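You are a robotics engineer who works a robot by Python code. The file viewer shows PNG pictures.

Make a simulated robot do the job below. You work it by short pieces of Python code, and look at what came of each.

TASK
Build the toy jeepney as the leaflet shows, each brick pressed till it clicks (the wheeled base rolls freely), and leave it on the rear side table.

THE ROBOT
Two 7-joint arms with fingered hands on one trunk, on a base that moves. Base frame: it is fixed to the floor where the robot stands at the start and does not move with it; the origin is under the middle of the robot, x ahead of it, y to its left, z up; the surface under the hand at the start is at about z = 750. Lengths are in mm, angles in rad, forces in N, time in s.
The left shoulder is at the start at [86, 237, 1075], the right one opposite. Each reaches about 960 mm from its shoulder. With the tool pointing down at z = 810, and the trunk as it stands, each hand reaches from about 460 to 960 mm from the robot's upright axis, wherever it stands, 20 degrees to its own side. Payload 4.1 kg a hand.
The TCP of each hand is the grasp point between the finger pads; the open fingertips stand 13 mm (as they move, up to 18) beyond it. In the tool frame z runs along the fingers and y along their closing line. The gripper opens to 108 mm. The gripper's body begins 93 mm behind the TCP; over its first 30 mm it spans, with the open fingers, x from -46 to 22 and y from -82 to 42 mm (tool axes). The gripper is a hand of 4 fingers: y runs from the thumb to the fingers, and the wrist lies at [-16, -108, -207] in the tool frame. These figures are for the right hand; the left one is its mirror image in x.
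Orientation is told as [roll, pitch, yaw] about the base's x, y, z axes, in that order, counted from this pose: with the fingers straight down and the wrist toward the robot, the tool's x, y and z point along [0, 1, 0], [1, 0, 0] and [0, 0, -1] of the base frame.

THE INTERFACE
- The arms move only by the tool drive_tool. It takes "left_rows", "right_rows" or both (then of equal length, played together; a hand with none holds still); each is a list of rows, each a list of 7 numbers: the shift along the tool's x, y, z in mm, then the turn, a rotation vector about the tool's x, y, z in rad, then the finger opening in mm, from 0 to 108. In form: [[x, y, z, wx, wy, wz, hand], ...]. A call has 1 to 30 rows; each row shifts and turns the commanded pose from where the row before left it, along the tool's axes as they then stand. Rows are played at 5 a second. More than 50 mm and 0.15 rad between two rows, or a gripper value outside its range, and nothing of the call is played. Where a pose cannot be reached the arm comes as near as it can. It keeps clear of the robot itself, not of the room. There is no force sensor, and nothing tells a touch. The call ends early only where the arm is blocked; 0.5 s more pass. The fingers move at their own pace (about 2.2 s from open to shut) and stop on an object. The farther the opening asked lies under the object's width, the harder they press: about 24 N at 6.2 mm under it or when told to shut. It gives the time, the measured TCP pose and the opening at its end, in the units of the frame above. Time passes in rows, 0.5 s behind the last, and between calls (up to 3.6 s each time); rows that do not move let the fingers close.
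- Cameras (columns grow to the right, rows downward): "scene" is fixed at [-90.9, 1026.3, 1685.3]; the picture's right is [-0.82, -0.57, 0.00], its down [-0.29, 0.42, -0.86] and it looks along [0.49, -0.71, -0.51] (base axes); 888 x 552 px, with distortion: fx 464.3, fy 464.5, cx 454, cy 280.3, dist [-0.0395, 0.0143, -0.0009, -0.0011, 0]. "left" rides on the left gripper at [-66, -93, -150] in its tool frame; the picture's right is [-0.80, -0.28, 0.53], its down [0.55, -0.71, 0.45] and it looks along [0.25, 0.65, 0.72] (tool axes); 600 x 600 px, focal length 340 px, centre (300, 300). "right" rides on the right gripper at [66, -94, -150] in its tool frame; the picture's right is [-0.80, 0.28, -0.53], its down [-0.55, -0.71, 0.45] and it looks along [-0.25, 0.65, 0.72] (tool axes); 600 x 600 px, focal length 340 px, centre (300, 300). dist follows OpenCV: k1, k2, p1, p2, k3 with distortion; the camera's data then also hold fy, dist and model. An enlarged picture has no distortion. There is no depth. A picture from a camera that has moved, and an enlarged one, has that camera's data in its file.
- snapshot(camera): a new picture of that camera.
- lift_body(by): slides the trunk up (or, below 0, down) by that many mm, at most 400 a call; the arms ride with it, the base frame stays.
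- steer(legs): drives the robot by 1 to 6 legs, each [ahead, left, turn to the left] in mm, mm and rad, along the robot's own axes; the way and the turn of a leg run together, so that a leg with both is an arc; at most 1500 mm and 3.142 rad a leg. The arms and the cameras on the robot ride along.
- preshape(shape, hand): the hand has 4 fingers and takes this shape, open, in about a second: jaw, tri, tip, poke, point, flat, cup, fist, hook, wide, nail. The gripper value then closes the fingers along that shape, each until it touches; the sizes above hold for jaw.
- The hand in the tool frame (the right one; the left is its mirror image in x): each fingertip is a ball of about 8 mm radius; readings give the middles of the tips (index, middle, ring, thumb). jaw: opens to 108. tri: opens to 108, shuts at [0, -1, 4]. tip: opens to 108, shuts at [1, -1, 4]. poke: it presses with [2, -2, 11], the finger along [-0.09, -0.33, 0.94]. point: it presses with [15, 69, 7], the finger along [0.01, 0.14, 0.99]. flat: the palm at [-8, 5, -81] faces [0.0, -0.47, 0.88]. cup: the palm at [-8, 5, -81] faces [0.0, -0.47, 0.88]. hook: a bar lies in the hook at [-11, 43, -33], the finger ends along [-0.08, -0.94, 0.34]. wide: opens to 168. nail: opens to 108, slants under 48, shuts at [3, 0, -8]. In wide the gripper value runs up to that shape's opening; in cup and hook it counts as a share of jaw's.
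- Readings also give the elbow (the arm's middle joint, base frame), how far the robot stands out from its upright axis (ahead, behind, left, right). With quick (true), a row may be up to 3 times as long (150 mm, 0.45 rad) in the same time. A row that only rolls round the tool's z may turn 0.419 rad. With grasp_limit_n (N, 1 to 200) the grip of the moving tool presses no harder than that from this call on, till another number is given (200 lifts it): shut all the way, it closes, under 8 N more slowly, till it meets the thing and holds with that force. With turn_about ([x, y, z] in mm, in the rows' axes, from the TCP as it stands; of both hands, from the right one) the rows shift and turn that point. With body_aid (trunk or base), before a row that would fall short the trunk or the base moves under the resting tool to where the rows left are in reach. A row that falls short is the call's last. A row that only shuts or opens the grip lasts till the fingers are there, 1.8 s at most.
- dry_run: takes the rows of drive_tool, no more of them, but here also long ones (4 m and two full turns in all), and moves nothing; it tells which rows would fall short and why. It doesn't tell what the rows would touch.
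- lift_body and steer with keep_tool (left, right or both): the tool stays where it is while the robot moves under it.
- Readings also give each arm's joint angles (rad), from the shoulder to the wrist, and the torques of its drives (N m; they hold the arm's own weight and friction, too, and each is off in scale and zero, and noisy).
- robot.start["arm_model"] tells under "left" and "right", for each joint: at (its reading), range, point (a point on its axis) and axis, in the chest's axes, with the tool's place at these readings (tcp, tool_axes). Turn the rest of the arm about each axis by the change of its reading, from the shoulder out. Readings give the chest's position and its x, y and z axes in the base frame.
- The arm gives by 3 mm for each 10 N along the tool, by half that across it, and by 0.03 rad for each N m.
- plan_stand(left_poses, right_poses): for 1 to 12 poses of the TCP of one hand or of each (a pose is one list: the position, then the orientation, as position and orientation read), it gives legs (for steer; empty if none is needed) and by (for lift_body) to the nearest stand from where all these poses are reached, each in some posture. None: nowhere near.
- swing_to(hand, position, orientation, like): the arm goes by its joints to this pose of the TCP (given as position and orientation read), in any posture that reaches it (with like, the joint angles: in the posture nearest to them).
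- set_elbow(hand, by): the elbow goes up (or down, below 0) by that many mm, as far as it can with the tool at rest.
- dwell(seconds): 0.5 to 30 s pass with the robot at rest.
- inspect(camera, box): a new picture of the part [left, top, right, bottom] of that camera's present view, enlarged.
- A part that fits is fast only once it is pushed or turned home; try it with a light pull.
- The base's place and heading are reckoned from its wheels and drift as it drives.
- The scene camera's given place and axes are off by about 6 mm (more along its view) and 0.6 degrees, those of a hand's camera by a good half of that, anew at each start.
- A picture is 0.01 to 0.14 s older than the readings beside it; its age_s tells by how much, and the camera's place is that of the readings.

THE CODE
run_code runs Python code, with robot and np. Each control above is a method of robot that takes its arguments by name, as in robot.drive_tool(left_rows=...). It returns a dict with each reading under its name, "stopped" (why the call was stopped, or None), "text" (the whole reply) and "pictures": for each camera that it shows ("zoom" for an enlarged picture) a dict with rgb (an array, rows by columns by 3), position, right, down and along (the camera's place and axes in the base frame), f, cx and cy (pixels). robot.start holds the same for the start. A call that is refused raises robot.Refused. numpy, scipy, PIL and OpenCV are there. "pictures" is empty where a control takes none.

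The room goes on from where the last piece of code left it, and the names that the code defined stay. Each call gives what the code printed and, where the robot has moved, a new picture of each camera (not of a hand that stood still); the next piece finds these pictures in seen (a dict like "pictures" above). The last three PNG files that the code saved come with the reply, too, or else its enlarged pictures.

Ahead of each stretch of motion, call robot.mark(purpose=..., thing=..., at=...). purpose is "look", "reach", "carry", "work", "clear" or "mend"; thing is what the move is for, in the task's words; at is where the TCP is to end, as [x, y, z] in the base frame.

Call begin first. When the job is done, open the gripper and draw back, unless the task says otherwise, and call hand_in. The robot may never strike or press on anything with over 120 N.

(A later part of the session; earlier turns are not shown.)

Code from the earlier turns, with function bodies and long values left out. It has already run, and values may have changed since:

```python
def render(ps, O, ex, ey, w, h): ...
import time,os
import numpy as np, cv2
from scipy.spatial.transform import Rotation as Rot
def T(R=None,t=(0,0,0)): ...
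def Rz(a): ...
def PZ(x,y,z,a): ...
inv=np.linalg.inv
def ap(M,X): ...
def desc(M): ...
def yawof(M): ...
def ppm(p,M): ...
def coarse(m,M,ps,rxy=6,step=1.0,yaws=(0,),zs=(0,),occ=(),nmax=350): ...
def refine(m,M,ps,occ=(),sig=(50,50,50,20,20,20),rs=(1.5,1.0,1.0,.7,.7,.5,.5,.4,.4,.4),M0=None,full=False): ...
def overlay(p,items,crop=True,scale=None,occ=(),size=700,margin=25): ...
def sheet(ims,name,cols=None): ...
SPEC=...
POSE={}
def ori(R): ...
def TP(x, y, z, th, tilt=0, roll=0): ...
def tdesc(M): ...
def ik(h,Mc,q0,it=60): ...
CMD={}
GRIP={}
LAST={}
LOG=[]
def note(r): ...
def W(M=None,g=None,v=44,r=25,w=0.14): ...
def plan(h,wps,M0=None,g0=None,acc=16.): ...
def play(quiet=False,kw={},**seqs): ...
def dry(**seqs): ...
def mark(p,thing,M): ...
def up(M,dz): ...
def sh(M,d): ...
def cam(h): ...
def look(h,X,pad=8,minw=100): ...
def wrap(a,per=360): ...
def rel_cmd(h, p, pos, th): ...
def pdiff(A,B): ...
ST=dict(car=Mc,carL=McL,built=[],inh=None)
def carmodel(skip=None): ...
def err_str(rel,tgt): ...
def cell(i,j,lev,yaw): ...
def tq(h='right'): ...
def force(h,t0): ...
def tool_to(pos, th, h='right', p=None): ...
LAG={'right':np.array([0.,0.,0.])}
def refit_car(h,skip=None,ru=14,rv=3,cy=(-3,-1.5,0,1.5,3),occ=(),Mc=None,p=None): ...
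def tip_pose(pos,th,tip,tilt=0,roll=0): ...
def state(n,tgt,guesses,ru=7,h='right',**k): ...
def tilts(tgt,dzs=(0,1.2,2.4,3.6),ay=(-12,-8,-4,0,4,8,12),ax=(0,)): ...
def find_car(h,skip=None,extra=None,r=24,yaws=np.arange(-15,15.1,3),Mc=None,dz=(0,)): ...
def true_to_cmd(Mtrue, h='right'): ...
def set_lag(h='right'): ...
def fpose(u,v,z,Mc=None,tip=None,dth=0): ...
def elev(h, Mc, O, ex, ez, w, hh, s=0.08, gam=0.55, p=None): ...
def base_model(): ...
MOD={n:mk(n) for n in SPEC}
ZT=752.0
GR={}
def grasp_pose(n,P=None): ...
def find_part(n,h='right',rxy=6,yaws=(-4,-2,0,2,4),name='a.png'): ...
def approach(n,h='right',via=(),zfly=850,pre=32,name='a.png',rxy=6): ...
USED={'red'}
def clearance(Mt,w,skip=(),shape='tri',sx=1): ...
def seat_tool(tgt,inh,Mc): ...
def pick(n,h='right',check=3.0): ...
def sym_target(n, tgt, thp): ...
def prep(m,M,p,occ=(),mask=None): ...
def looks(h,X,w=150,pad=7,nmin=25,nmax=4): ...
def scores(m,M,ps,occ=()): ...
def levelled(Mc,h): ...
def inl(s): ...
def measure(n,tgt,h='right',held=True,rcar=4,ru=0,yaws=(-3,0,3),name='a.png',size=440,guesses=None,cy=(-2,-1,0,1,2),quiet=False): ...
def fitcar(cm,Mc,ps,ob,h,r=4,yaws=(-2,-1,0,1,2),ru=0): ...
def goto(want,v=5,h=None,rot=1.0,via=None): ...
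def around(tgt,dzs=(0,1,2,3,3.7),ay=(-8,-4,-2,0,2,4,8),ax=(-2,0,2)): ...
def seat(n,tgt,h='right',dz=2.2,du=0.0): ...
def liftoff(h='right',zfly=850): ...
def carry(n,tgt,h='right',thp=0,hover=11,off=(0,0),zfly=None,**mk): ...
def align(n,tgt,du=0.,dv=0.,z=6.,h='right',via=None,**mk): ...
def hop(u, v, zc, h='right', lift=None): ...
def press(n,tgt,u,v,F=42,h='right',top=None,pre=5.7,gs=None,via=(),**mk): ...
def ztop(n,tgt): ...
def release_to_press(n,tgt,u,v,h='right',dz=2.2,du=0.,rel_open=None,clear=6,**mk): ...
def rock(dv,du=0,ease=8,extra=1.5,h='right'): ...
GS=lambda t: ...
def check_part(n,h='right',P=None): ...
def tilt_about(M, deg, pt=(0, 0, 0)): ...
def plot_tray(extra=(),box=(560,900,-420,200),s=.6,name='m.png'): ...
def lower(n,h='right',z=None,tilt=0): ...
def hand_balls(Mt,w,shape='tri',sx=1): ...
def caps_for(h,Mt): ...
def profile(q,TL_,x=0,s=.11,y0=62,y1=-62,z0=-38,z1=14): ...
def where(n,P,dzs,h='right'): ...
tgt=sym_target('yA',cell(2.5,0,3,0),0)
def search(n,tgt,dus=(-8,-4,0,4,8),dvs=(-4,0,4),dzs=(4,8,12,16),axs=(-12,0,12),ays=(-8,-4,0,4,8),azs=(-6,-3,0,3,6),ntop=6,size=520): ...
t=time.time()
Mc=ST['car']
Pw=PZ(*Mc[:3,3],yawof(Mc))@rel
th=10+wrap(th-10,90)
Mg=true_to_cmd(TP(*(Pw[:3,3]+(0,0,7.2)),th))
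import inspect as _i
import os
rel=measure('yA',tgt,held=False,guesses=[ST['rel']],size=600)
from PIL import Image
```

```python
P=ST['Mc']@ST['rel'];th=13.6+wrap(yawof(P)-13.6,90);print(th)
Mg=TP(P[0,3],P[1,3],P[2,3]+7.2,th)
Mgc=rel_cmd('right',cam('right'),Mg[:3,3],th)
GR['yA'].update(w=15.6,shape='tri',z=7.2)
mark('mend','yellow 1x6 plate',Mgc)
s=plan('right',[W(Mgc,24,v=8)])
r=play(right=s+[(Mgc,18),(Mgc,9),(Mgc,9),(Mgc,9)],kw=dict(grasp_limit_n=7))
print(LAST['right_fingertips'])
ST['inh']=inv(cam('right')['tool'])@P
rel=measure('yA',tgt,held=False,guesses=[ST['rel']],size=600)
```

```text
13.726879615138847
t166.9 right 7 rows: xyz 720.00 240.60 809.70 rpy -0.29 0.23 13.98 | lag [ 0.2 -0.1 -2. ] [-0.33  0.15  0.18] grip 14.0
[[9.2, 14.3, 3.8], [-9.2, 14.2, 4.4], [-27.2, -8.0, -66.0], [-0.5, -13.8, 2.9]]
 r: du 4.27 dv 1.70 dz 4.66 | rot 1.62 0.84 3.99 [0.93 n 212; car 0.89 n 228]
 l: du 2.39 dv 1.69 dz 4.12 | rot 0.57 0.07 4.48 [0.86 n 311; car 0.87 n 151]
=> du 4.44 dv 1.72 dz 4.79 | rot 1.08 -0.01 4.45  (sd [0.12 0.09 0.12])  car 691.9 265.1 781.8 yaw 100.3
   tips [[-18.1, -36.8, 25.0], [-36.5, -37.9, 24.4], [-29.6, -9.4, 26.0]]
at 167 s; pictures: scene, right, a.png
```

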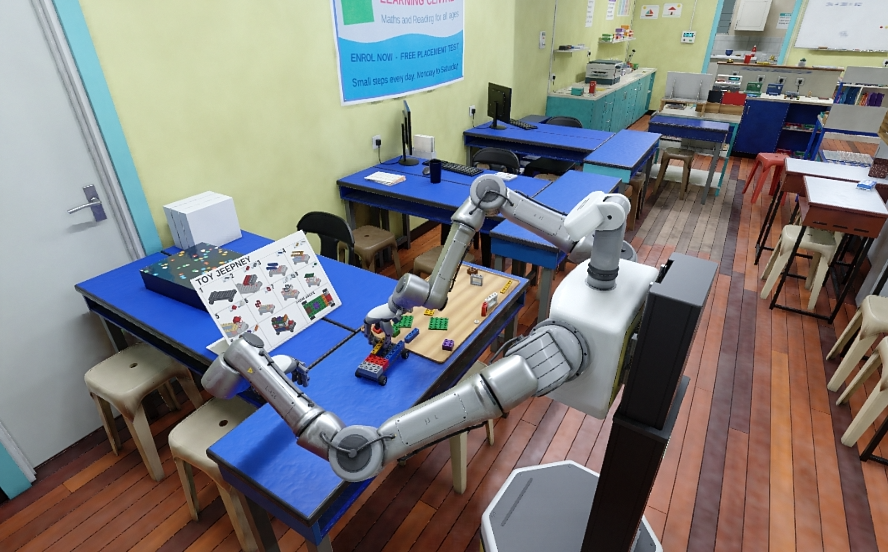

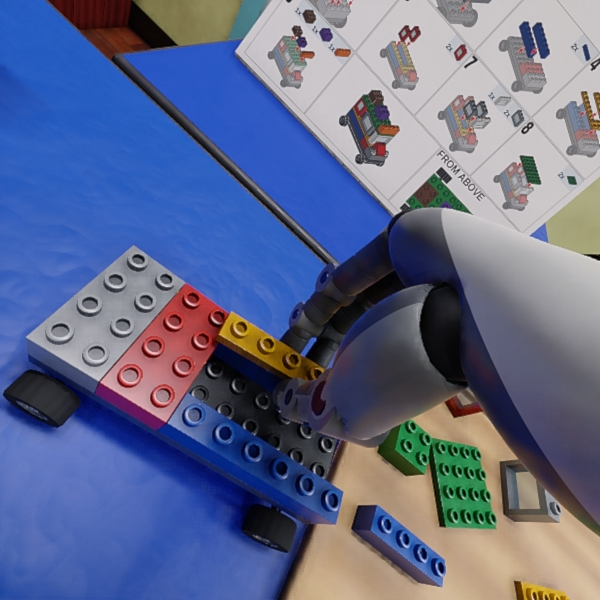

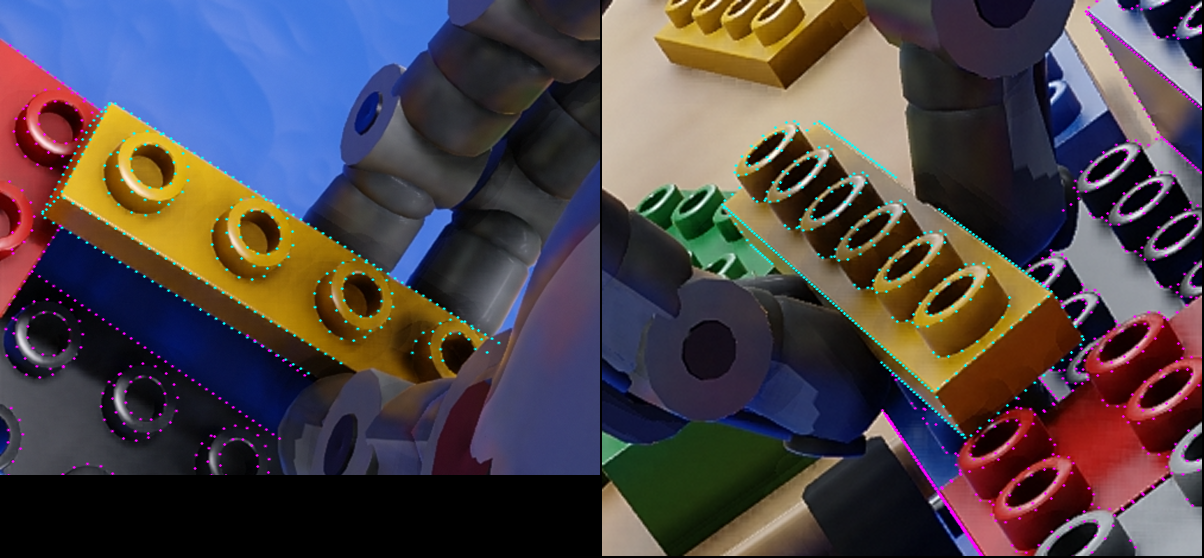

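```python
ST['inh']=inv(ST['tool'])@ST['Mc']@ST['rel']
via=up(ST['rel'],2.0)
ok=align('yA',tgt,du=0,z=6.3,via=via,size=600);print(ok)
```

```text
t168.0 right 3 rows: xyz 722.90 237.10 812.80 rpy -0.17 -1.15 9.63 | lag [ 0.7  0.6 -0.4] [-0.14 -0.1   0.27] grip 12.0
 r: du -0.42 dv -0.74 dz 6.08 | rot -1.86 -0.17 0.40 [0.91 n 202; car 0.90 n 236]
 l: du -1.46 dv -0.24 dz 6.63 | rot -2.35 -0.06 0.44 [0.88 n 310; car 0.85 n 150]
=> du -0.27 dv -0.22 dz 6.99 | rot -1.95 -0.14 0.42  (sd [0.12 0.1  0.12])  car 692.3 265.6 781.4 yaw 100.4
   in hand xyz 0.73 -0.75 5.31 rpy -179.22 -0.24 178.77
True
at 168 s; pictures: scene, right, a.png
```

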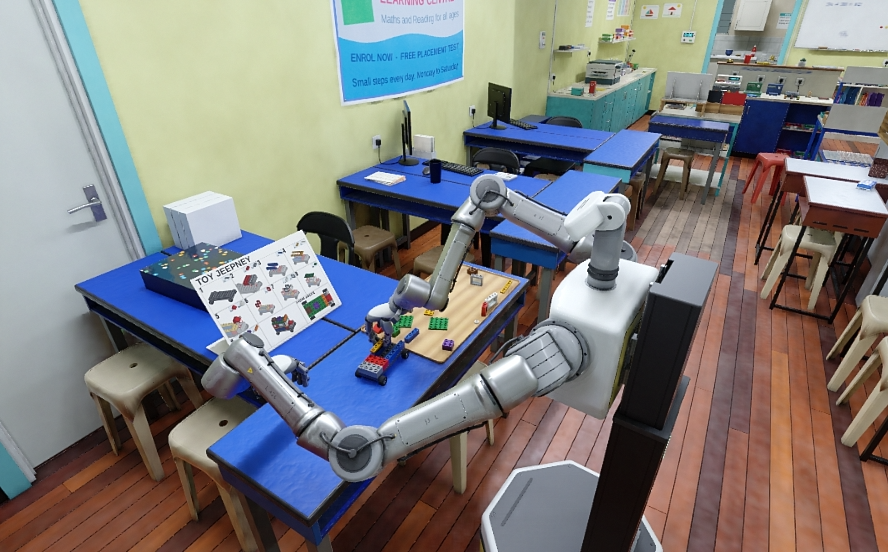

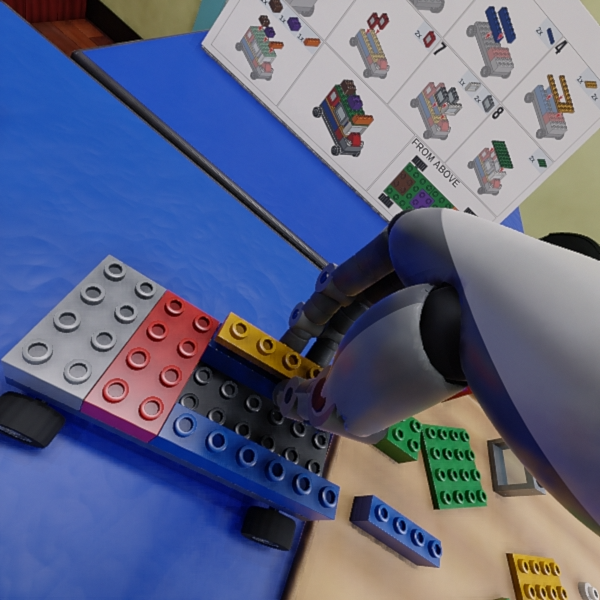

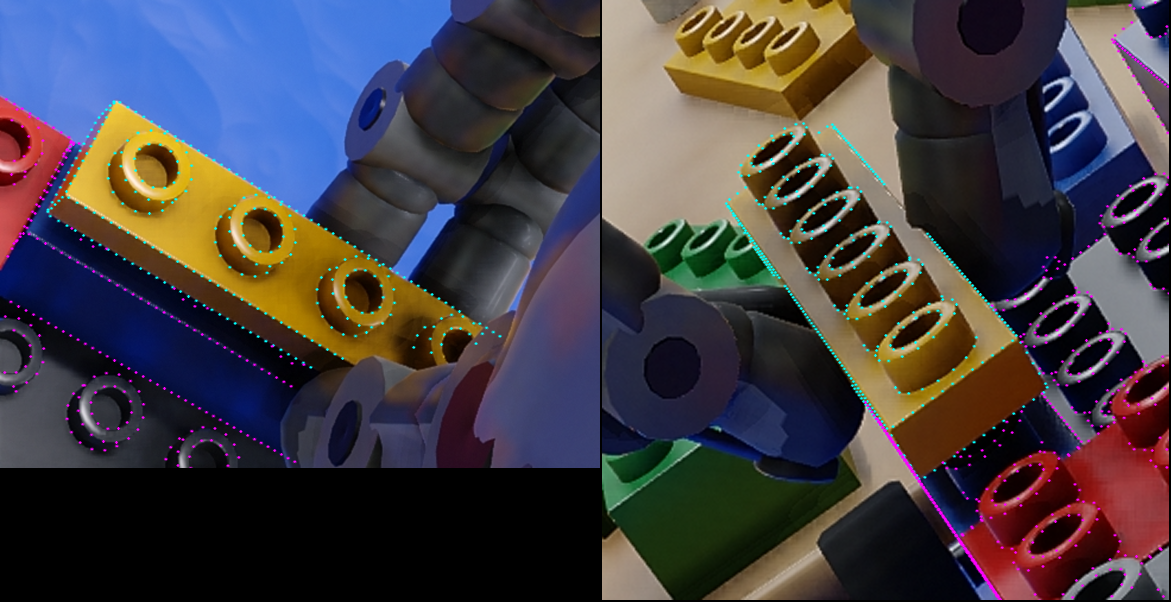

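```python
def release_to_press(n,tgt,u,v,h='right',dz=2.2,du=0.,rel_open=None,clear=6,**mk):
    g=GR[n];s,M2=seat(n,tgt,h,dz,du);ro=rel_open or g['w']+7;gw=GRIP[h]
    play(**{h:s},quiet=True)
    A=fpose(u,v,ztop(n,tgt)+3.7+clear);mark('work',g['name'],A)
    s=[(up(M2,.5),max((gw+ro)/2,g['w'])),(up(M2,1),ro),(up(M2,1),ro)]
    s+=plan(h,[W(up(M2,A[2,3]+3-M2[2,3]),ro,v=12,r=3),W(A,70,v=22)],M0=s[-1][0],g0=ro)
    if 70-ro>30: s+=[s[-1]]
    play(**{h:s},kw=dict(grasp_limit_n=200));ST['t0']=tq(h)
    rel=measure(n,tgt,held=False,guesses=[up(tgt,3.7)]+tilts(tgt,(2.5,3.7,4.5),(-3,0,3),np.arange(-12,13,4)),**mk);set_lag(h);return rel
rel=release_to_press('yA',tgt,-32,-24+3.6,dz=2.8,rel_open=24,size=600)
```

```text
t172.6 right 11 rows: xyz 676.80 229.40 834.30 rpy 0.11 0.11 10.26 | lag [ 0.9  0.4 -0.5] [ 0.09  0.13 -0.17] grip 68.1
 r: du -0.20 dv -1.09 dz 2.29 | rot 0.94 0.31 -0.28 [0.88 n 272; car 0.94 n 257]
 l: du -1.35 dv -0.14 dz 3.15 | rot 0.24 0.22 0.03 [0.91 n 318; car 0.84 n 165]
=> du 0.05 dv -0.14 dz 3.58 | rot 0.71 0.04 0.00  (sd [0.12 0.08 0.13])  car 691.0 264.3 782.3 yaw 100.3
   tips [[-23.6, -21.9, 48.8], [-41.1, -21.7, 49.3], [-37.0, 62.7, 50.1]]
at 173 s; pictures: scene, right, a.png
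```

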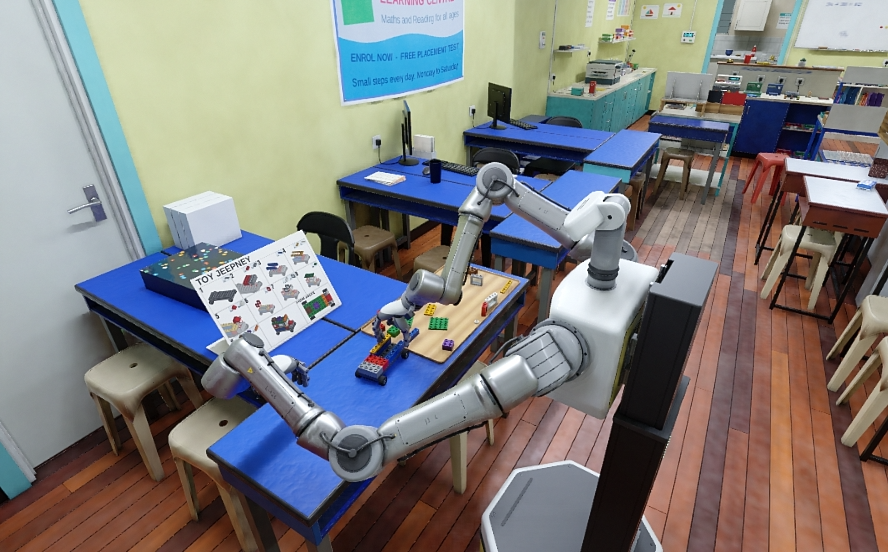

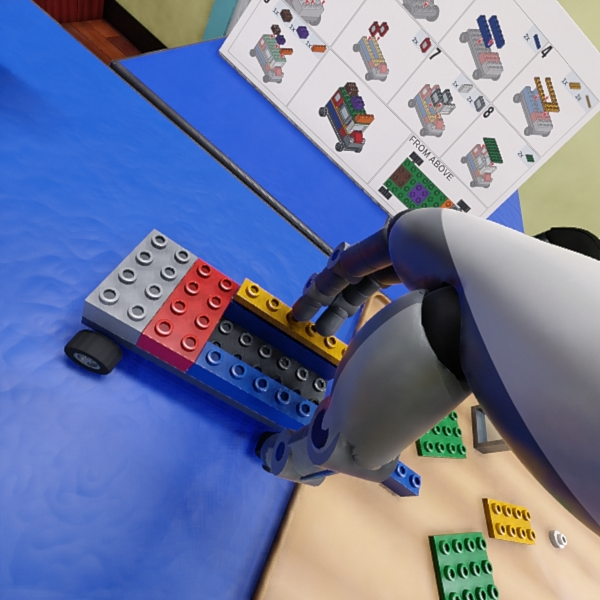

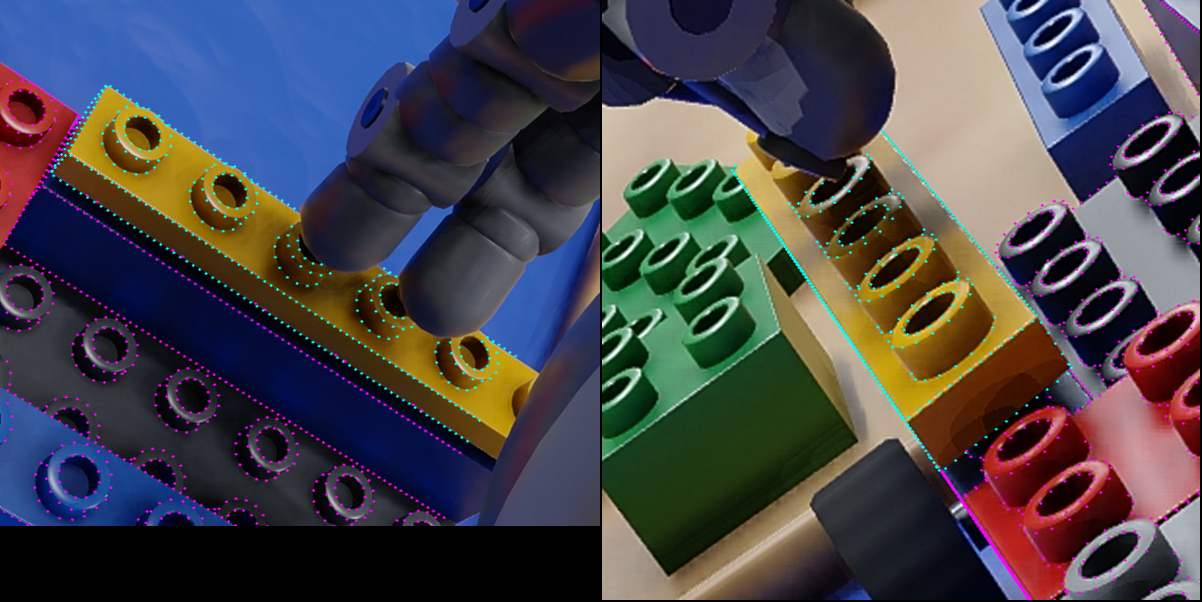

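```python
rel=press('yA',tgt,-32,-24+3.6,F=37,size=600)
```

```text
t174.5 right 7 rows: xyz 676.00 231.40 822.70 rpy 0.57 -2.35 10.49 | lag [ 2.1  3.  15.3] [ 0.99 -2.21  0.15] grip 69.8
   force [-7.4  4.9 30.9]
 r: du 0.03 dv -0.42 dz -0.55 | rot 0.07 -0.14 0.10 [0.92 n 194; car 0.95 n 246]
 l: du -2.23 dv -0.35 dz -0.73 | rot -0.40 0.53 0.12 [0.93 n 255; car 0.85 n 121]
=> du 0.03 dv -0.32 dz -0.30 | rot -0.28 -0.03 0.08  (sd [0.13 0.09 0.15])  car 691.4 267.7 781.6 yaw 100.4
   tips [[-21.9, -18.3, 37.9], [-39.7, -19.8, 38.3], [-35.5, 65.3, 34.6]]
at 175 s; pictures: scene, right, a.png
```

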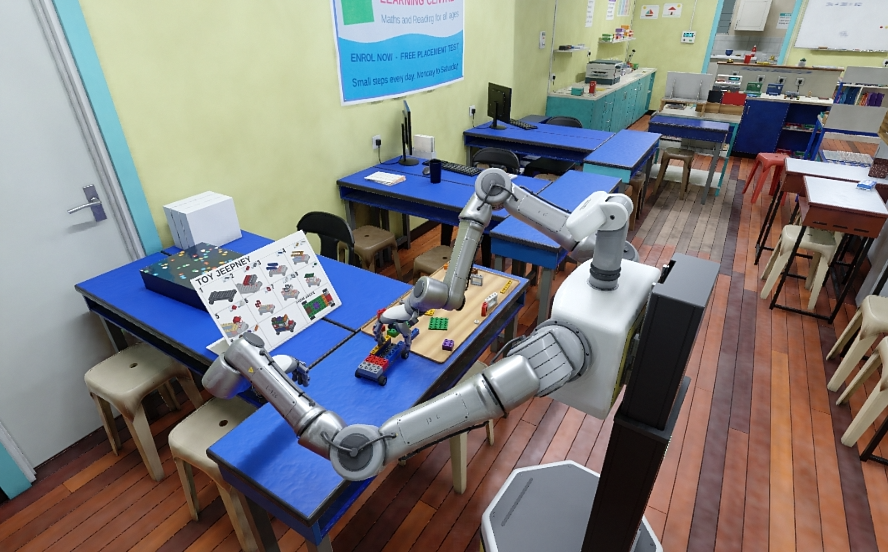

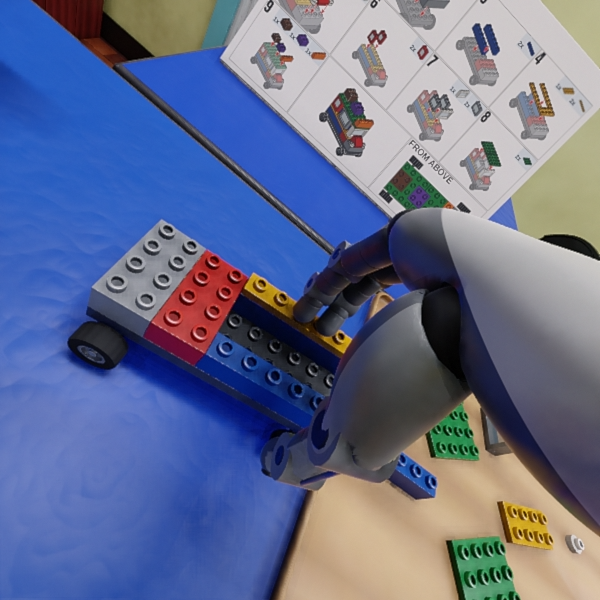

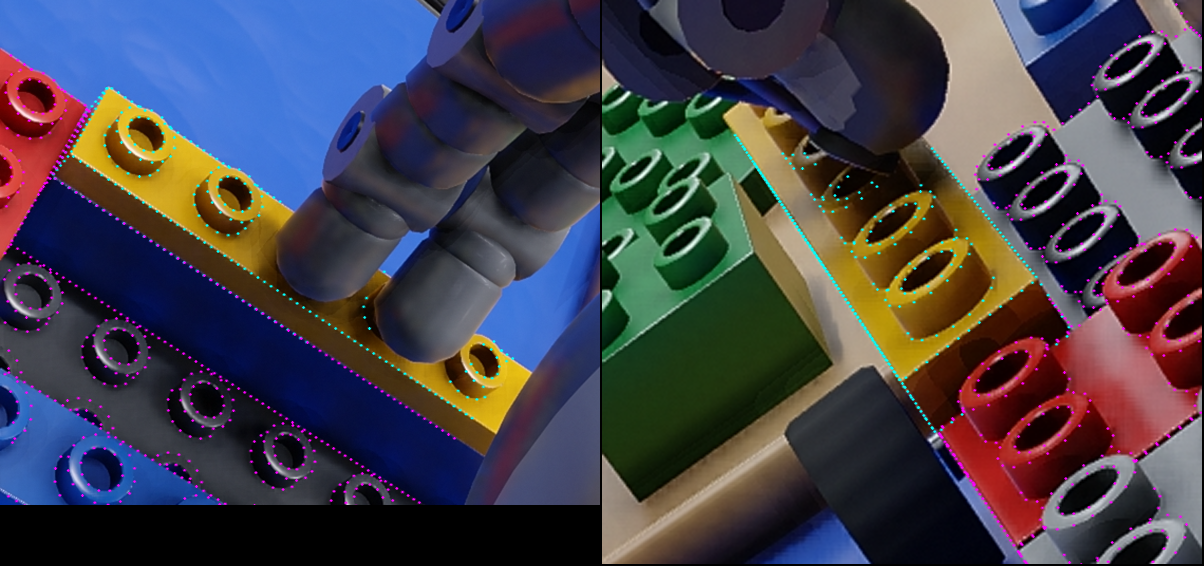

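```python
ST['built'].append(('yA',tgt))
print(SPEC)
Tt=cam('right')['tool'];TL=ST['carL']@inv(ST['car'])@Tt
tips=np.array(LAST['right_fingertips']);print(tips, LAST['left_fingertips'])
ims=[]
for k in (0,3):
    X=ap(TL,tips[k]+np.array([[a,b,c] for a in(-12,12) for b in(-16,16) for c in(-26,14)]))
    q=look('left',X,2,minw=60)
    s=.07;O=tips[k]+(0,24,-30)
    im=render([q],ap(TL,O),-TL[:3,1]*s,TL[:3,2]*s,int(48/s),int(46/s));im=(255*(im/255.)**.5).astype(np.uint8)
    c=(int(24/s),int(30/s));cv2.circle(im,c,int(8/s),(255,255,0),1);cv2.circle(im,c,2,(255,0,0),-1)
    ims.append(im)
sheet(ims,'a.png')
ims=[]
for k in (0,3):
    X=ap(Tt,tips[k]+np.array([[a,b,c] for a in(-14,14) for b in(-16,16) for c in(-26,14)]))
    q=look('right',X,2,minw=60);im=(255*(q['rgb']/255.)**.55).astype(np.uint8);ims.append(cv2.resize(im,(650,650)))
sheet(ims,'b.png')
TLf=cam('left')['tool'];tl=np.array(LAST['left_fingertips']);ims=[]
for k in (0,3):
    X=ap(TLf,tl[k]+np.array([[a,b,c] for a in(-14,14) for b in(-16,16) for c in(-26,14)]))
    q=look('left',X,2,minw=60);im=(255*(q['rgb']/255.)**.55).astype(np.uint8);ims.append(cv2.resize(im,(650,650)))
sheet(ims,'c.png')
```

```text
{'grey': (4, 2, 3, 'b', 852, -79, -86), 'red': (4, 2, 3, 'b', 697, -364, 78), 'blueA': (6, 1, 3, 'b', 589, -13, 102), 'blueB': (6, 1, 3, 'b', 645, 92, -55), 'y24': (4, 2, 1, 'b', 778, -70, -45), 'yA': (6, 1, 1, 'b', 685, -79, 0), 'yB': (6, 1, 1, 'b', 610, -348, 99), 'slope': (2, 2, 3, 's', 826, 135, 80), 'rA': (1, 1, 1, 'r', 776, -133, 0), 'rB': (1, 1, 1, 'r', 576, -86, 0), 'rwA': (2, 1, 6, 'b', 582, -149, 110), 'rwB': (2, 1, 6, 'b', 855, 82, 65), 'gwA': (3, 1, 6, 'b', 716, -308, 14), 'gwB': (3, 1, 6, 'b', 822, -9, 11), 'white': (4, 1, 6, 'b', 591, -210, 87), 'gA': (4, 4, 1, 'b', 679, -5, -61), 'gB': (4, 4, 1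, 'b', 787, 54, -59), 'brown': (2, 2, 3, 'b', 777, -372, 78), 'purple': (2, 2, 3, 'b', 587, 75, 25), 'orange': (4, 1, 3, 'b', 861, -353, 16), 'sgreen': (2, 2, 3, 'b', 771, 124, 3), 'sblue': (4, 1, 3, 'b', 709, 107, 93)}
[[  8.8  40.5   4. ]
 [ -9.   41.9   3.4]
 [-27.3  -6.9 -60.6]
 [ -4.5 -43.2   3.2]] [[-8.1, 27.2, 4.0], [10.0, 28.2, 3.5], [27.1, 29.5, 0.2], [1.3, -28.5, 3.1]]
at 175 s; pictures: a.png, b.png, c.png
```

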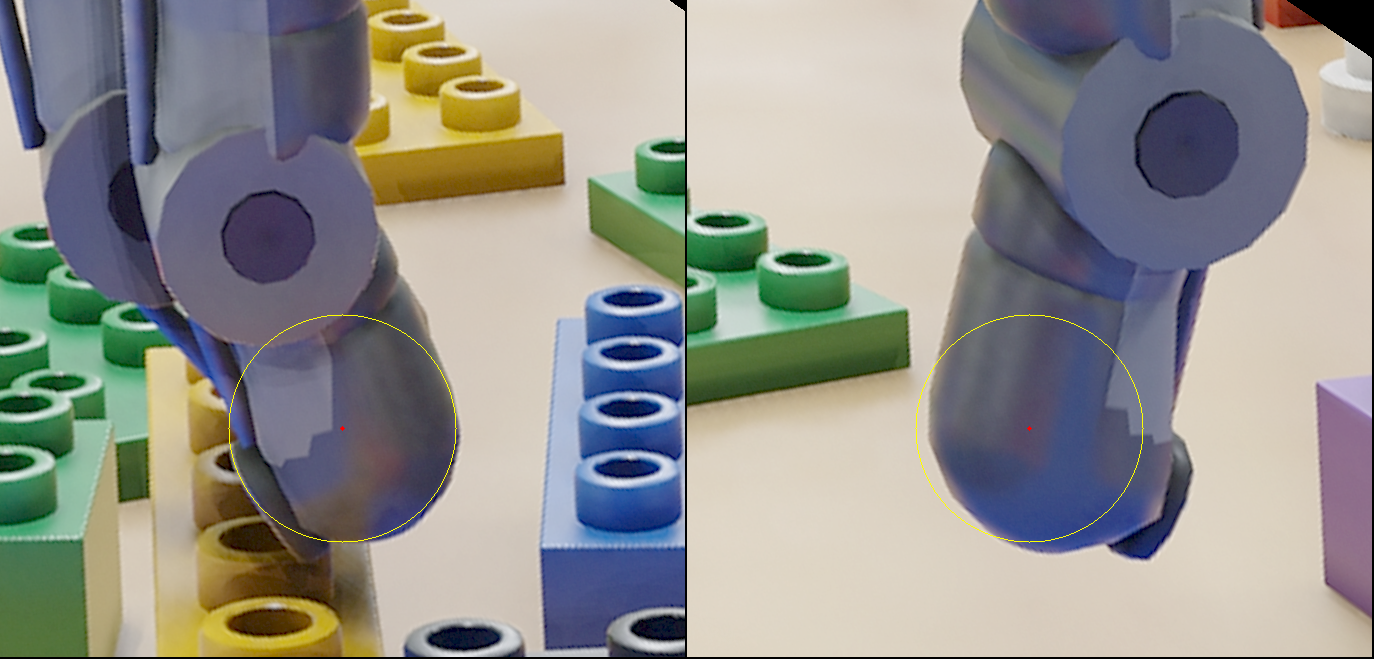

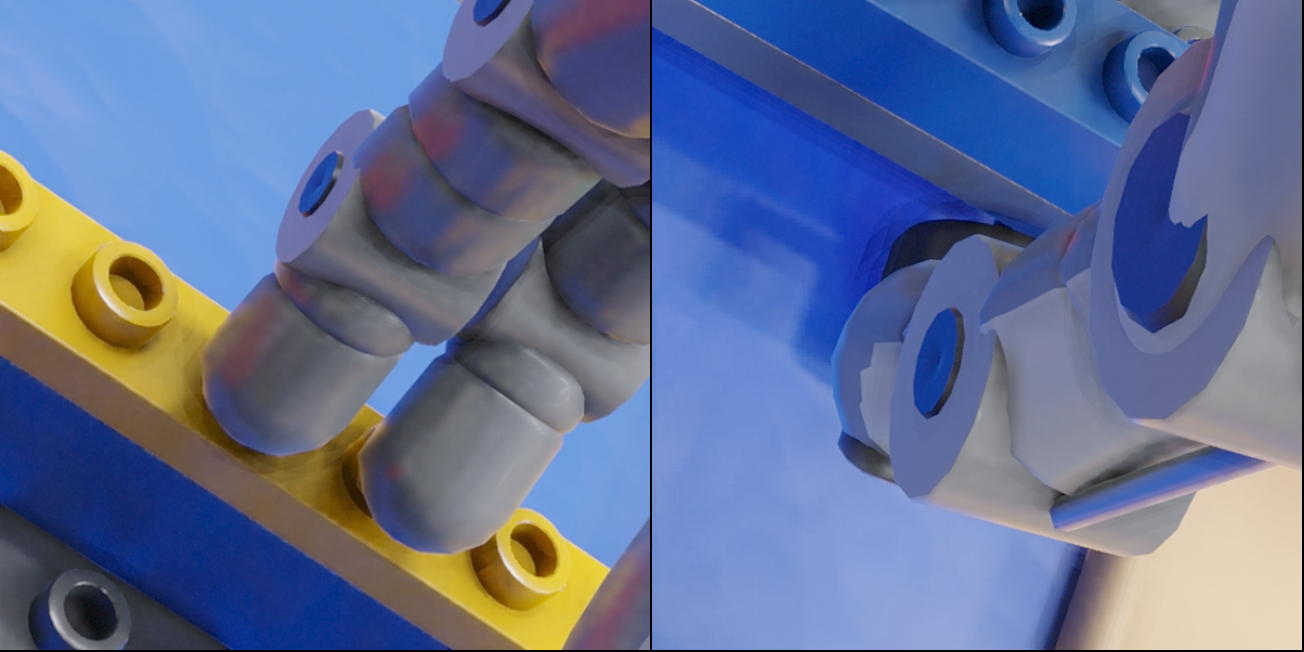

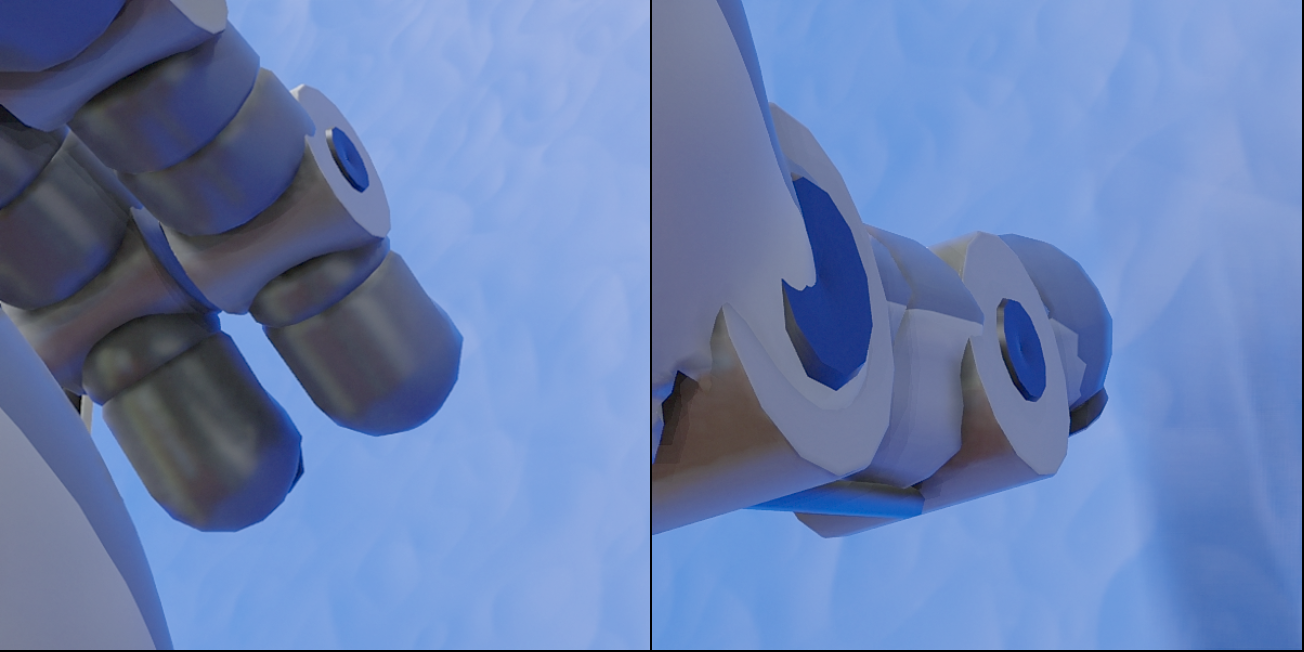

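```python
print(len(LOG)); print(sorted(os.listdir('/workdir/runs'))[-70:]); print(sorted(os.listdir('/workdir/pics'))[-80:])
```

```text
0
['start0']
[]
at 175 s; pictures: none, as the robot has not moved
```

```python
def grid_prof(q,TL_,x,s=.2,y0=90,y1=-90,z0=-150,z1=20):
    im=render([q],ap(TL_,[x,y0,z0]),-TL_[:3,1]*s,TL_[:3,2]*s,int((y0-y1)/s),int((z1-z0)/s));im=(255*(im/255.)**.6).astype(np.uint8)
    for y in range(-80,81,20): u=int((y0-y)/s);cv2.line(im,(u,0),(u,im.shape[0]),(0,120,255),1);cv2.putText(im,str(y),(u+2,12),0,.45,(255,0,0))
    for z in range(-140,21,20): v=int((z-z0)/s);cv2.line(im,(0,v),(im.shape[1],v),(0,120,255),1);cv2.putText(im,str(z),(0,v-2),0,.45,(255,0,0))
    return im
X=ap(TL,np.array([[a,b,c] for a in(-40,20) for b in(-80,80) for c in(-140,14)]))
q=look('left',X,2)
im=grid_prof(q,TL,-28)
for t in tips: cv2.circle(im,(int((90-t[1])/.2),int((t[2]+150)/.2)),40,(255,255,0),1)
sheet([im],'a.png')
print(ap(inv(TL),q['position']))
print(LAST['right_joint angles'],[j['range'] for j in robot.start['arm_model']['right']['joints']] if 'joints' in robot.start['arm_model']['right'] else robot.start['arm_model']['right'])
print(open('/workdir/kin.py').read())
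```

```text
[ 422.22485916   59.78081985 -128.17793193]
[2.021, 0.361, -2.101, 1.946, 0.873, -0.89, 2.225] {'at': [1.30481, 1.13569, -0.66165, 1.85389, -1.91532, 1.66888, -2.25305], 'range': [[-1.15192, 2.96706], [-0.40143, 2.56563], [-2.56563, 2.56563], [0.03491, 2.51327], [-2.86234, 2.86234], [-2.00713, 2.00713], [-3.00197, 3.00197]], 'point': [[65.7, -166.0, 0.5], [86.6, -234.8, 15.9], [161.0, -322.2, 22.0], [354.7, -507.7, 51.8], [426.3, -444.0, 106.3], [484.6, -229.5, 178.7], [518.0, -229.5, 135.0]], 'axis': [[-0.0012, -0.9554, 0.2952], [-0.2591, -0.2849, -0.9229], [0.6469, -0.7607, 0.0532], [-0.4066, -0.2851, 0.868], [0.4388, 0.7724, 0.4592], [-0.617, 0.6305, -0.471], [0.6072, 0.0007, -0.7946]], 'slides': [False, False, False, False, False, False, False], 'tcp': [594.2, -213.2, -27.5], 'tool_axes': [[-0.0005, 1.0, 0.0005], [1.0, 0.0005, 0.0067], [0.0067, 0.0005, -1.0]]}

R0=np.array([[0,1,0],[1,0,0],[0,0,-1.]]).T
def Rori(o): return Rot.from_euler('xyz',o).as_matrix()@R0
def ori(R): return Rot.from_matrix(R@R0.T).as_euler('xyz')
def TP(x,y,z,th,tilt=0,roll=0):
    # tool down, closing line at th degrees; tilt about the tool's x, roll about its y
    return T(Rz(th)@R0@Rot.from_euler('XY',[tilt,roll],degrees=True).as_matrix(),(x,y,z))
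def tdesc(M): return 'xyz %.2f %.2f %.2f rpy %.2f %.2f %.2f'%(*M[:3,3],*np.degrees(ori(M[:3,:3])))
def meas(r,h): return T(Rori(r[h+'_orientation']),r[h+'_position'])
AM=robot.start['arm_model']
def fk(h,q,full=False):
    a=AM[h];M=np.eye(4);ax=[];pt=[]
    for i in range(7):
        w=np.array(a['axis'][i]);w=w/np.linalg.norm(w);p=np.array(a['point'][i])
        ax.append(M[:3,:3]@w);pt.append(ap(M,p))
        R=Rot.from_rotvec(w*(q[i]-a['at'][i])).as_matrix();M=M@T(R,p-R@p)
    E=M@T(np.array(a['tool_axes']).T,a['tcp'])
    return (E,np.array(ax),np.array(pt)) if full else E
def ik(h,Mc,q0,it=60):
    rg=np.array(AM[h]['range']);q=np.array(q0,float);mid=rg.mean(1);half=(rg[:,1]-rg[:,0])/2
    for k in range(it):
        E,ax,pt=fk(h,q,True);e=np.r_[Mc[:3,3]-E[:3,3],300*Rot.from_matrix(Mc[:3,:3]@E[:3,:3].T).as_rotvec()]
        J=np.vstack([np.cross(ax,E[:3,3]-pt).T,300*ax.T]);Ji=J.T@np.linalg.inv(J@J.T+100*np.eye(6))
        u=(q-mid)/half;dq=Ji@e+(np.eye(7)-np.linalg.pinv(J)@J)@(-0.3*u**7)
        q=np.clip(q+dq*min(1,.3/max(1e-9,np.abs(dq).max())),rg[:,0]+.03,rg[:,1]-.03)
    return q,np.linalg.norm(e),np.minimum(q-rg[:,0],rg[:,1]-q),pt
at 175 s; pictures: a.png
```

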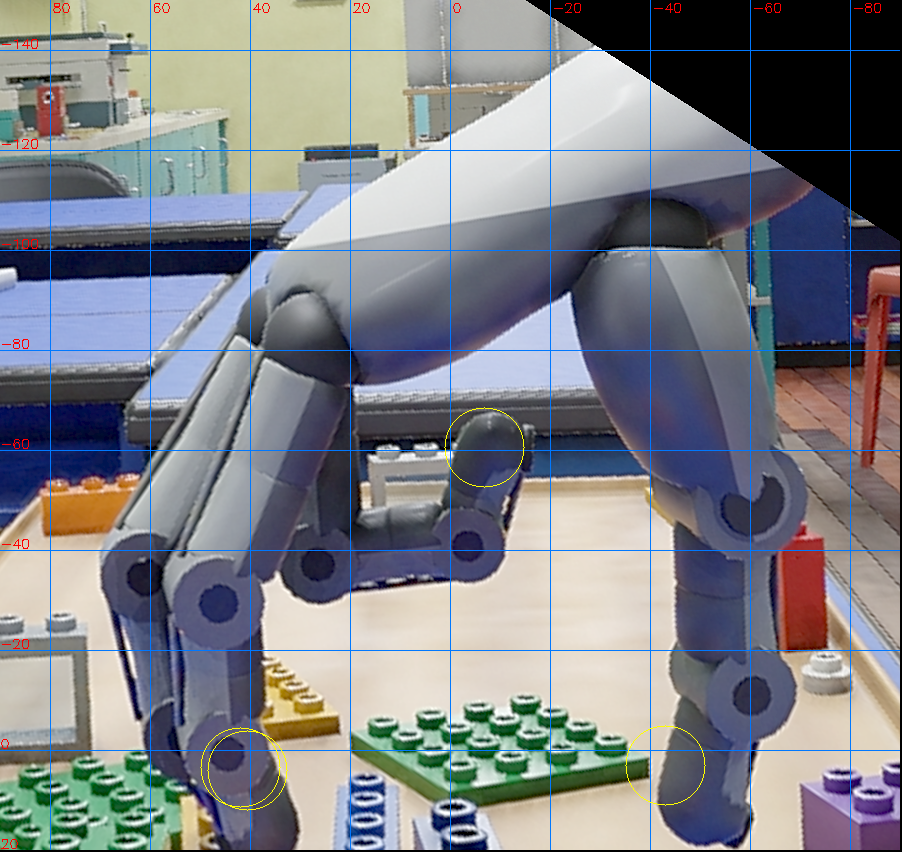

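```python
def tips_at(w,shape='tri'):
    y=w/2+8.15
    f=np.array([-9.1 if shape=='tri' else 1.0,y-.2,4.0]);t=np.array([0.6-0.073*w,-y,3.2])
    return f,t
def pinch_pose(pos,th,rho,w,shape='tri',dt=0.):
    # tool pose whose two pinching tips lie level on the line th through pos, the hand leaning by rho
    f,t=tips_at(w,shape);d=(f-t)/np.linalg.norm(f-t);ax=np.cross(d,[0,1,0]);s=np.linalg.norm(ax)
    Ra=Rot.from_rotvec(ax/max(s,1e-9)*np.arcsin(s)).as_matrix()
    return TP(*pos,th,-dt,rho)@T(Ra)@T(t=-(f+t)/2)
def hand_sph(w,shape='tri'):
    y=w/2+8.15;k=max(0,70-w);C=[]
    def chain(P,R,nm):
        for (a,ra),(b,rb) in zip(zip(P[:-1],R[:-1]),zip(P[1:],R[1:])):
            for t in np.linspace(0,1,6): C.append((np.array(a)*(1-t)+np.array(b)*t,ra*(1-t)+rb*t,nm))
    curl=lambda x,dy=0:[(x,-7,-61),(x,-3.5,-41),(x,26.5+dy,-37.5+dy),(x,29,-85)]
    if shape=='tri':
        chain([(9,y,4),(9,y+6+k*.08,-11+k*.04),(9,y+7+k*.25,-39),(9,31,-87)],[7.8,8.5,9.5,11],'index')
        chain([(-9,y,4),(-9,y+9+k*.06,-10+k*.04),(-9,y+18+k*.2,-39),(-9,35,-88)],[7.8,8.5,9.5,11],'middle')
    else:
        chain([(1,y,4),(2,y+6+k*.08,-11+k*.04),(5,y+7+k*.25,-39),(9,31,-87)],[7.8,8.5,9.5,11],'index')
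        chain(curl(-9,2),[7.5,8,9,10],'middle')
    chain(curl(-27),[7.5,8,9,10],'ring')
    xt=0.6-0.073*w
    chain([(xt,-y,3.2),(xt,-y-7-k*.08,-19),(xt,-y-8-k*.2,-54),(-3,-33,-105)],[8.5,9,11,15],'thumb')
    for x in(-33,-10,9): chain([(x,22,-88),(x,-20,-112),(x-3,-60,-140)],[13,15,18],'palm')
    chain([(-14,-70,-160),(-16,-108,-207)],[36,45],'wrist');C.append((np.array([66,-94,-150.]),28,'camera'))
    return C
def boxd(x,P,n):
    a=np.array(MOD[n].size);x=ap(inv(P),x);lo=np.array([-a[0]/2,-a[1]/2,0]);hi=np.array([a[0]/2,a[1]/2,a[2]])
    d=np.linalg.norm(np.maximum(0,np.maximum(lo-x,x-hi)));lo2=lo+(3,3,0);hi2=hi+(-3,-3,4.05)
    return min(d,np.linalg.norm(np.maximum(0,np.maximum(lo2-x,x-hi2))))
def clear2(Mt,w,shape='tri',skip=(),lim=12,sx=1,floor=True):
    S=[(ap(Mt,c*(sx,1,1)),r,nm) for c,r,nm in hand_sph(w,shape)];out={}
    items=[(n,P) for n,P in POSE.items() if n not in USED and n not in skip]+[(n,ST['car']@M) for n,M in ST['built'] if n not in skip]
    for n,P in items:
        d,nm=min((boxd(c,P,n)-r,nm) for c,r,nm in S)
        if d<lim: out[n]=(round(float(d),1),nm)
    if floor:
        for nm in('index','middle','ring','thumb','palm','wrist','camera'):
            d=min(c[2]-r-ZT for c,r,k in S if k==nm)
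            if d<lim+10: out['floor-'+nm]=round(float(d),1)
    return out
P=POSE['y24'];print(desc(P))
for rho in(50,55,58):
    Mg=pinch_pose(P[:3,3]+(0,0,7.2),yawof(P),rho,61)
    print(rho,tdesc(Mg),clear2(Mg,72,skip=('y24',)))
    Pt=ST['car']@up(cell(6.5,1.5,3,90),3.7);Mp=pinch_pose(Pt[:3,3]+(0,0,7.2),yawof(ST['car'])-90,rho,61)
    print('   place',clear2(Mp,70))
Mg=pinch_pose(P[:3,3]+(0,0,7.2),yawof(P),55,61);Mp=pinch_pose(Pt[:3,3]+(0,0,7.2),yawof(ST['car'])-90,55,61)
M0=CMD['right']
s=plan('right',liftoff()+[W(up(Mg,70),72),W(Mg),W(up(Mg,70)),W(up(Mp,30)),W(Mp)])
print(len(s));print(dry(right=s))
C=T(np.array(LAST['chest axes']).T,LAST['chest position']);q=np.array(LAST['right_joint angles'])
for k,(M,g) in enumerate(s):
    q,e,mg,pt=ik('right',inv(C)@M,q,12)
    if k%3==0: print(k,np.round(q,2),round(e,1),round(mg.min(),2),np.round(ap(C,pt[3])),np.round(ap(C,pt[5])))
```

```text
xyz 757.50 -53.40 752.00 rpy 0.00 0.00 -67.60
50 xyz 758.65 -52.52 766.47 rpy 49.94 -3.36 -65.55 {'rA': (10.9, 'middle'), 'gA': (-0.3, 'thumb'), 'floor-index': 13.6, 'floor-middle': -0.2, 'floor-ring': 10.5, 'floor-thumb': -2.2}
   place {'red': (6.4, 'thumb'), 'blueB': (10.2, 'ring'), 'yA': (3.8, 'ring')}
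55 xyz 758.06 -52.76 766.56 rpy 54.95 -3.53 -65.85 {'rA': (10.4, 'middle'), 'gA': (-1.8, 'thumb'), 'floor-index': 14.5, 'floor-middle': -0.2, 'floor-ring': 6.6, 'floor-thumb': -2.3}
   place {'red': (6.4, 'thumb'), 'blueB': (6.3, 'ring'), 'yA': (-0.1, 'ring')}
58 xyz 757.70 -52.91 766.59 rpy 57.95 -3.62 -66.04 {'rA': (10.1, 'middle'), 'gA': (-2.7, 'thumb'), 'floor-index': 15.1, 'floor-middle': -0.2, 'floor-ring': 4.3, 'floor-thumb': -2.3, 'floor-palm': 21.7}
   place {'red': (6.4, 'thumb'), 'blueB': (4.0, 'ring'), 'yA': (-2.4, 'ring')}
30
every row is in reach
right fingertips at the last pose, as now bent (base frame): [[723.0, 317.0, 827.0], [727.0, 307.0, 812.0], [691.0, 235.0, 831.0], [644.0, 291.0, 811.0]]
0 [ 1.81  0.42 -1.87  1.92  0.9  -1.09  1.99] 0.1 0.6 [ 547. -109. 1182.] [ 570.  193. 1022.]
3 [ 1.66  0.47 -1.63  1.93  0.9  -1.29  1.82] 0.0 0.58 [ 555. -141. 1133.] [ 570.  192. 1051.]
6 [ 1.44  0.62 -1.54  2.08  0.59 -1.46  2.1 ] 0.0 0.43 [ 544. -220. 1070.] [ 554.  118. 1029.]
9 [ 1.09  0.68 -1.32  2.14  0.24 -1.64  2.23] 0.0 0.36 [ 501. -281.  962.] [541.  55. 995.]
12 [ 0.63  0.5  -0.88  2.07 -0.2  -1.67  2.08] 0.1 0.33 [ 409. -264.  811.] [538.   9. 961.]
15 [ 0.32  0.13 -0.47  1.91 -0.6  -1.38  1.97] 0.0 0.54 [ 305. -157.  717.] [548. -21. 902.]
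18 [ 0.35  0.08 -0.47  2.   -0.49 -1.39  1.76] 0.0 0.48 [ 315. -133.  719.] [537. -11. 939.]
21 [ 0.41  0.15 -0.6   2.05 -0.2  -1.31  1.65] 0.0 0.46 [ 336. -153.  730.] [535.  13. 946.]
24 [ 0.55  0.22 -0.71  2.    0.14 -1.16  1.56] 0.0 0.51 [ 383. -167.  760.] [563.  48. 949.]
27 [ 0.73  0.24 -0.83  1.85  0.49 -0.92  1.42] 0.0 0.64 [ 436. -160.  803.] [608.  98. 943.]
at 175 s; pictures: scene
```

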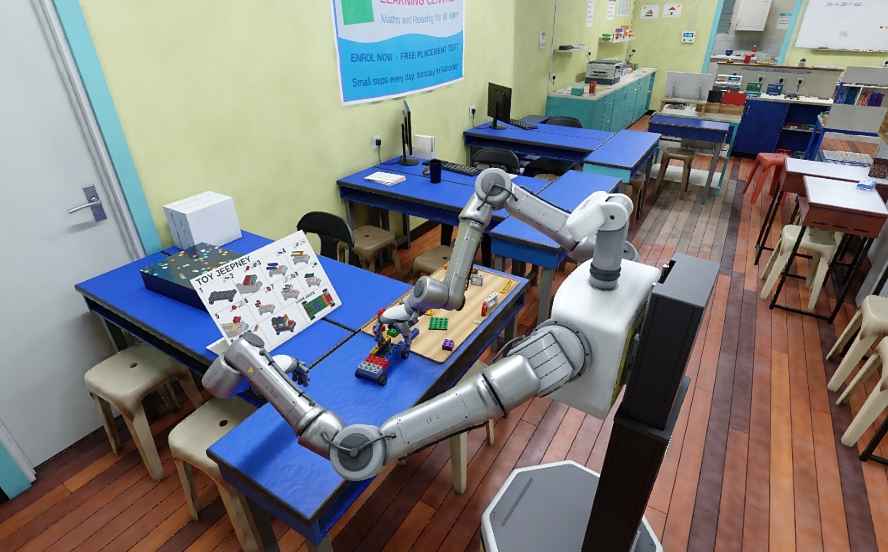

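```python
_gp0=globals().get('_gp0',grasp_pose)
def grasp_pose(n,P=None):
    g=GR[n]
    if 'rho' not in g: return _gp0(n,P)
    P=POSE[n] if P is None else P
    th=g['th'] if SPEC[n][3]=='r' else g['th']+wrap(yawof(P)-g['th'],90)
    off=np.array(g.get('off',(0,0)),float)
    return pinch_pose(P[:3,3]+(0,0,g['z'])+Rz(th)@np.array([off[1],off[0],0]),th,g['rho'],g['w']-2,g.get('shape','tri'),g.get('dt',0))
GR['y24']=dict(name='yellow 2x4 plate',th=-67.6,z=7.2,w=63.6,open=70,sq=4,shape='tri',rho=52)
Mg=grasp_pose('y24');Mpre=up(Mg,26)
mark('reach','yellow 2x4 plate',Mg)
s=plan('right',liftoff(zfly=862)+[W(up(Mpre,50),70,r=30),W(Mpre,70,v=24)])
print(len(s),dry(right=s).split('\n')[0])
for k,(M,g) in enumerate(s):
    c=clear2(M,g,lim=14,floor=False)
    if c: print(k,c)
```

```text
18 every row is in reach
0 {'blueB': (-1.9, 'middle'), 'yA': (-7.5, 'index')}
1 {'blueB': (6.1, 'middle'), 'yA': (-0.3, 'middle')}
2 {'yA': (7.7, 'middle')}
at 175 s; pictures: scene
```

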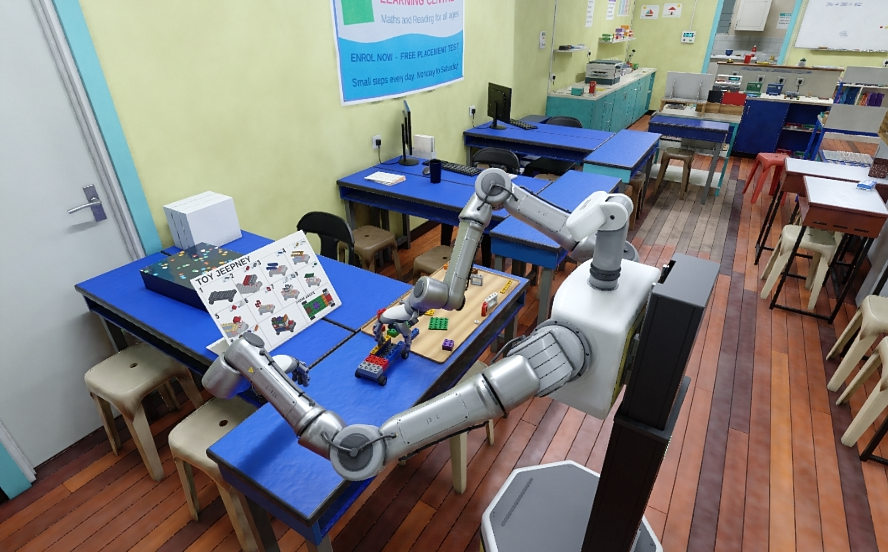

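```python
r=play(right=s)
print(LAST['right_joint angles'],LAST.get('right_elbow'))
P=find_part('y24',name='a.png')
P2=find_part('gA',name='b.png')
print(clear2(grasp_pose('y24'),70,skip=('y24',)))
```

```text
t178.7 right 18 rows: xyz 759.80 -51.10 793.90 rpy 51.91 -3.32 -65.37 | lag [1.4 1.5 1.4] [0.04 0.05 0.33] grip 71.9
[0.789, 0.759, -1.23, 2.032, -0.11, -1.684, 2.786] [434.1, -333.5, 886.6]
y24 xyz 757.48 -54.67 751.47 rpy -0.23 0.23 -66.69 inl 0.93 n 104 med 0.08 moved [-0.  -1.3 -0.5]
gA xyz 681.95 -2.80 752.29 rpy -0.02 0.31 -58.92 inl 0.91 n 239 med 0.10 moved [1.3 0.3 0.4]
{'rA': (10.1, 'middle'), 'gA': (-1.7, 'thumb'), 'floor-index': 13.4, 'floor-middle': -0.8, 'floor-ring': 8.4, 'floor-thumb': -2.6}
at 179 s; pictures: scene, right, a.png, b.png
```

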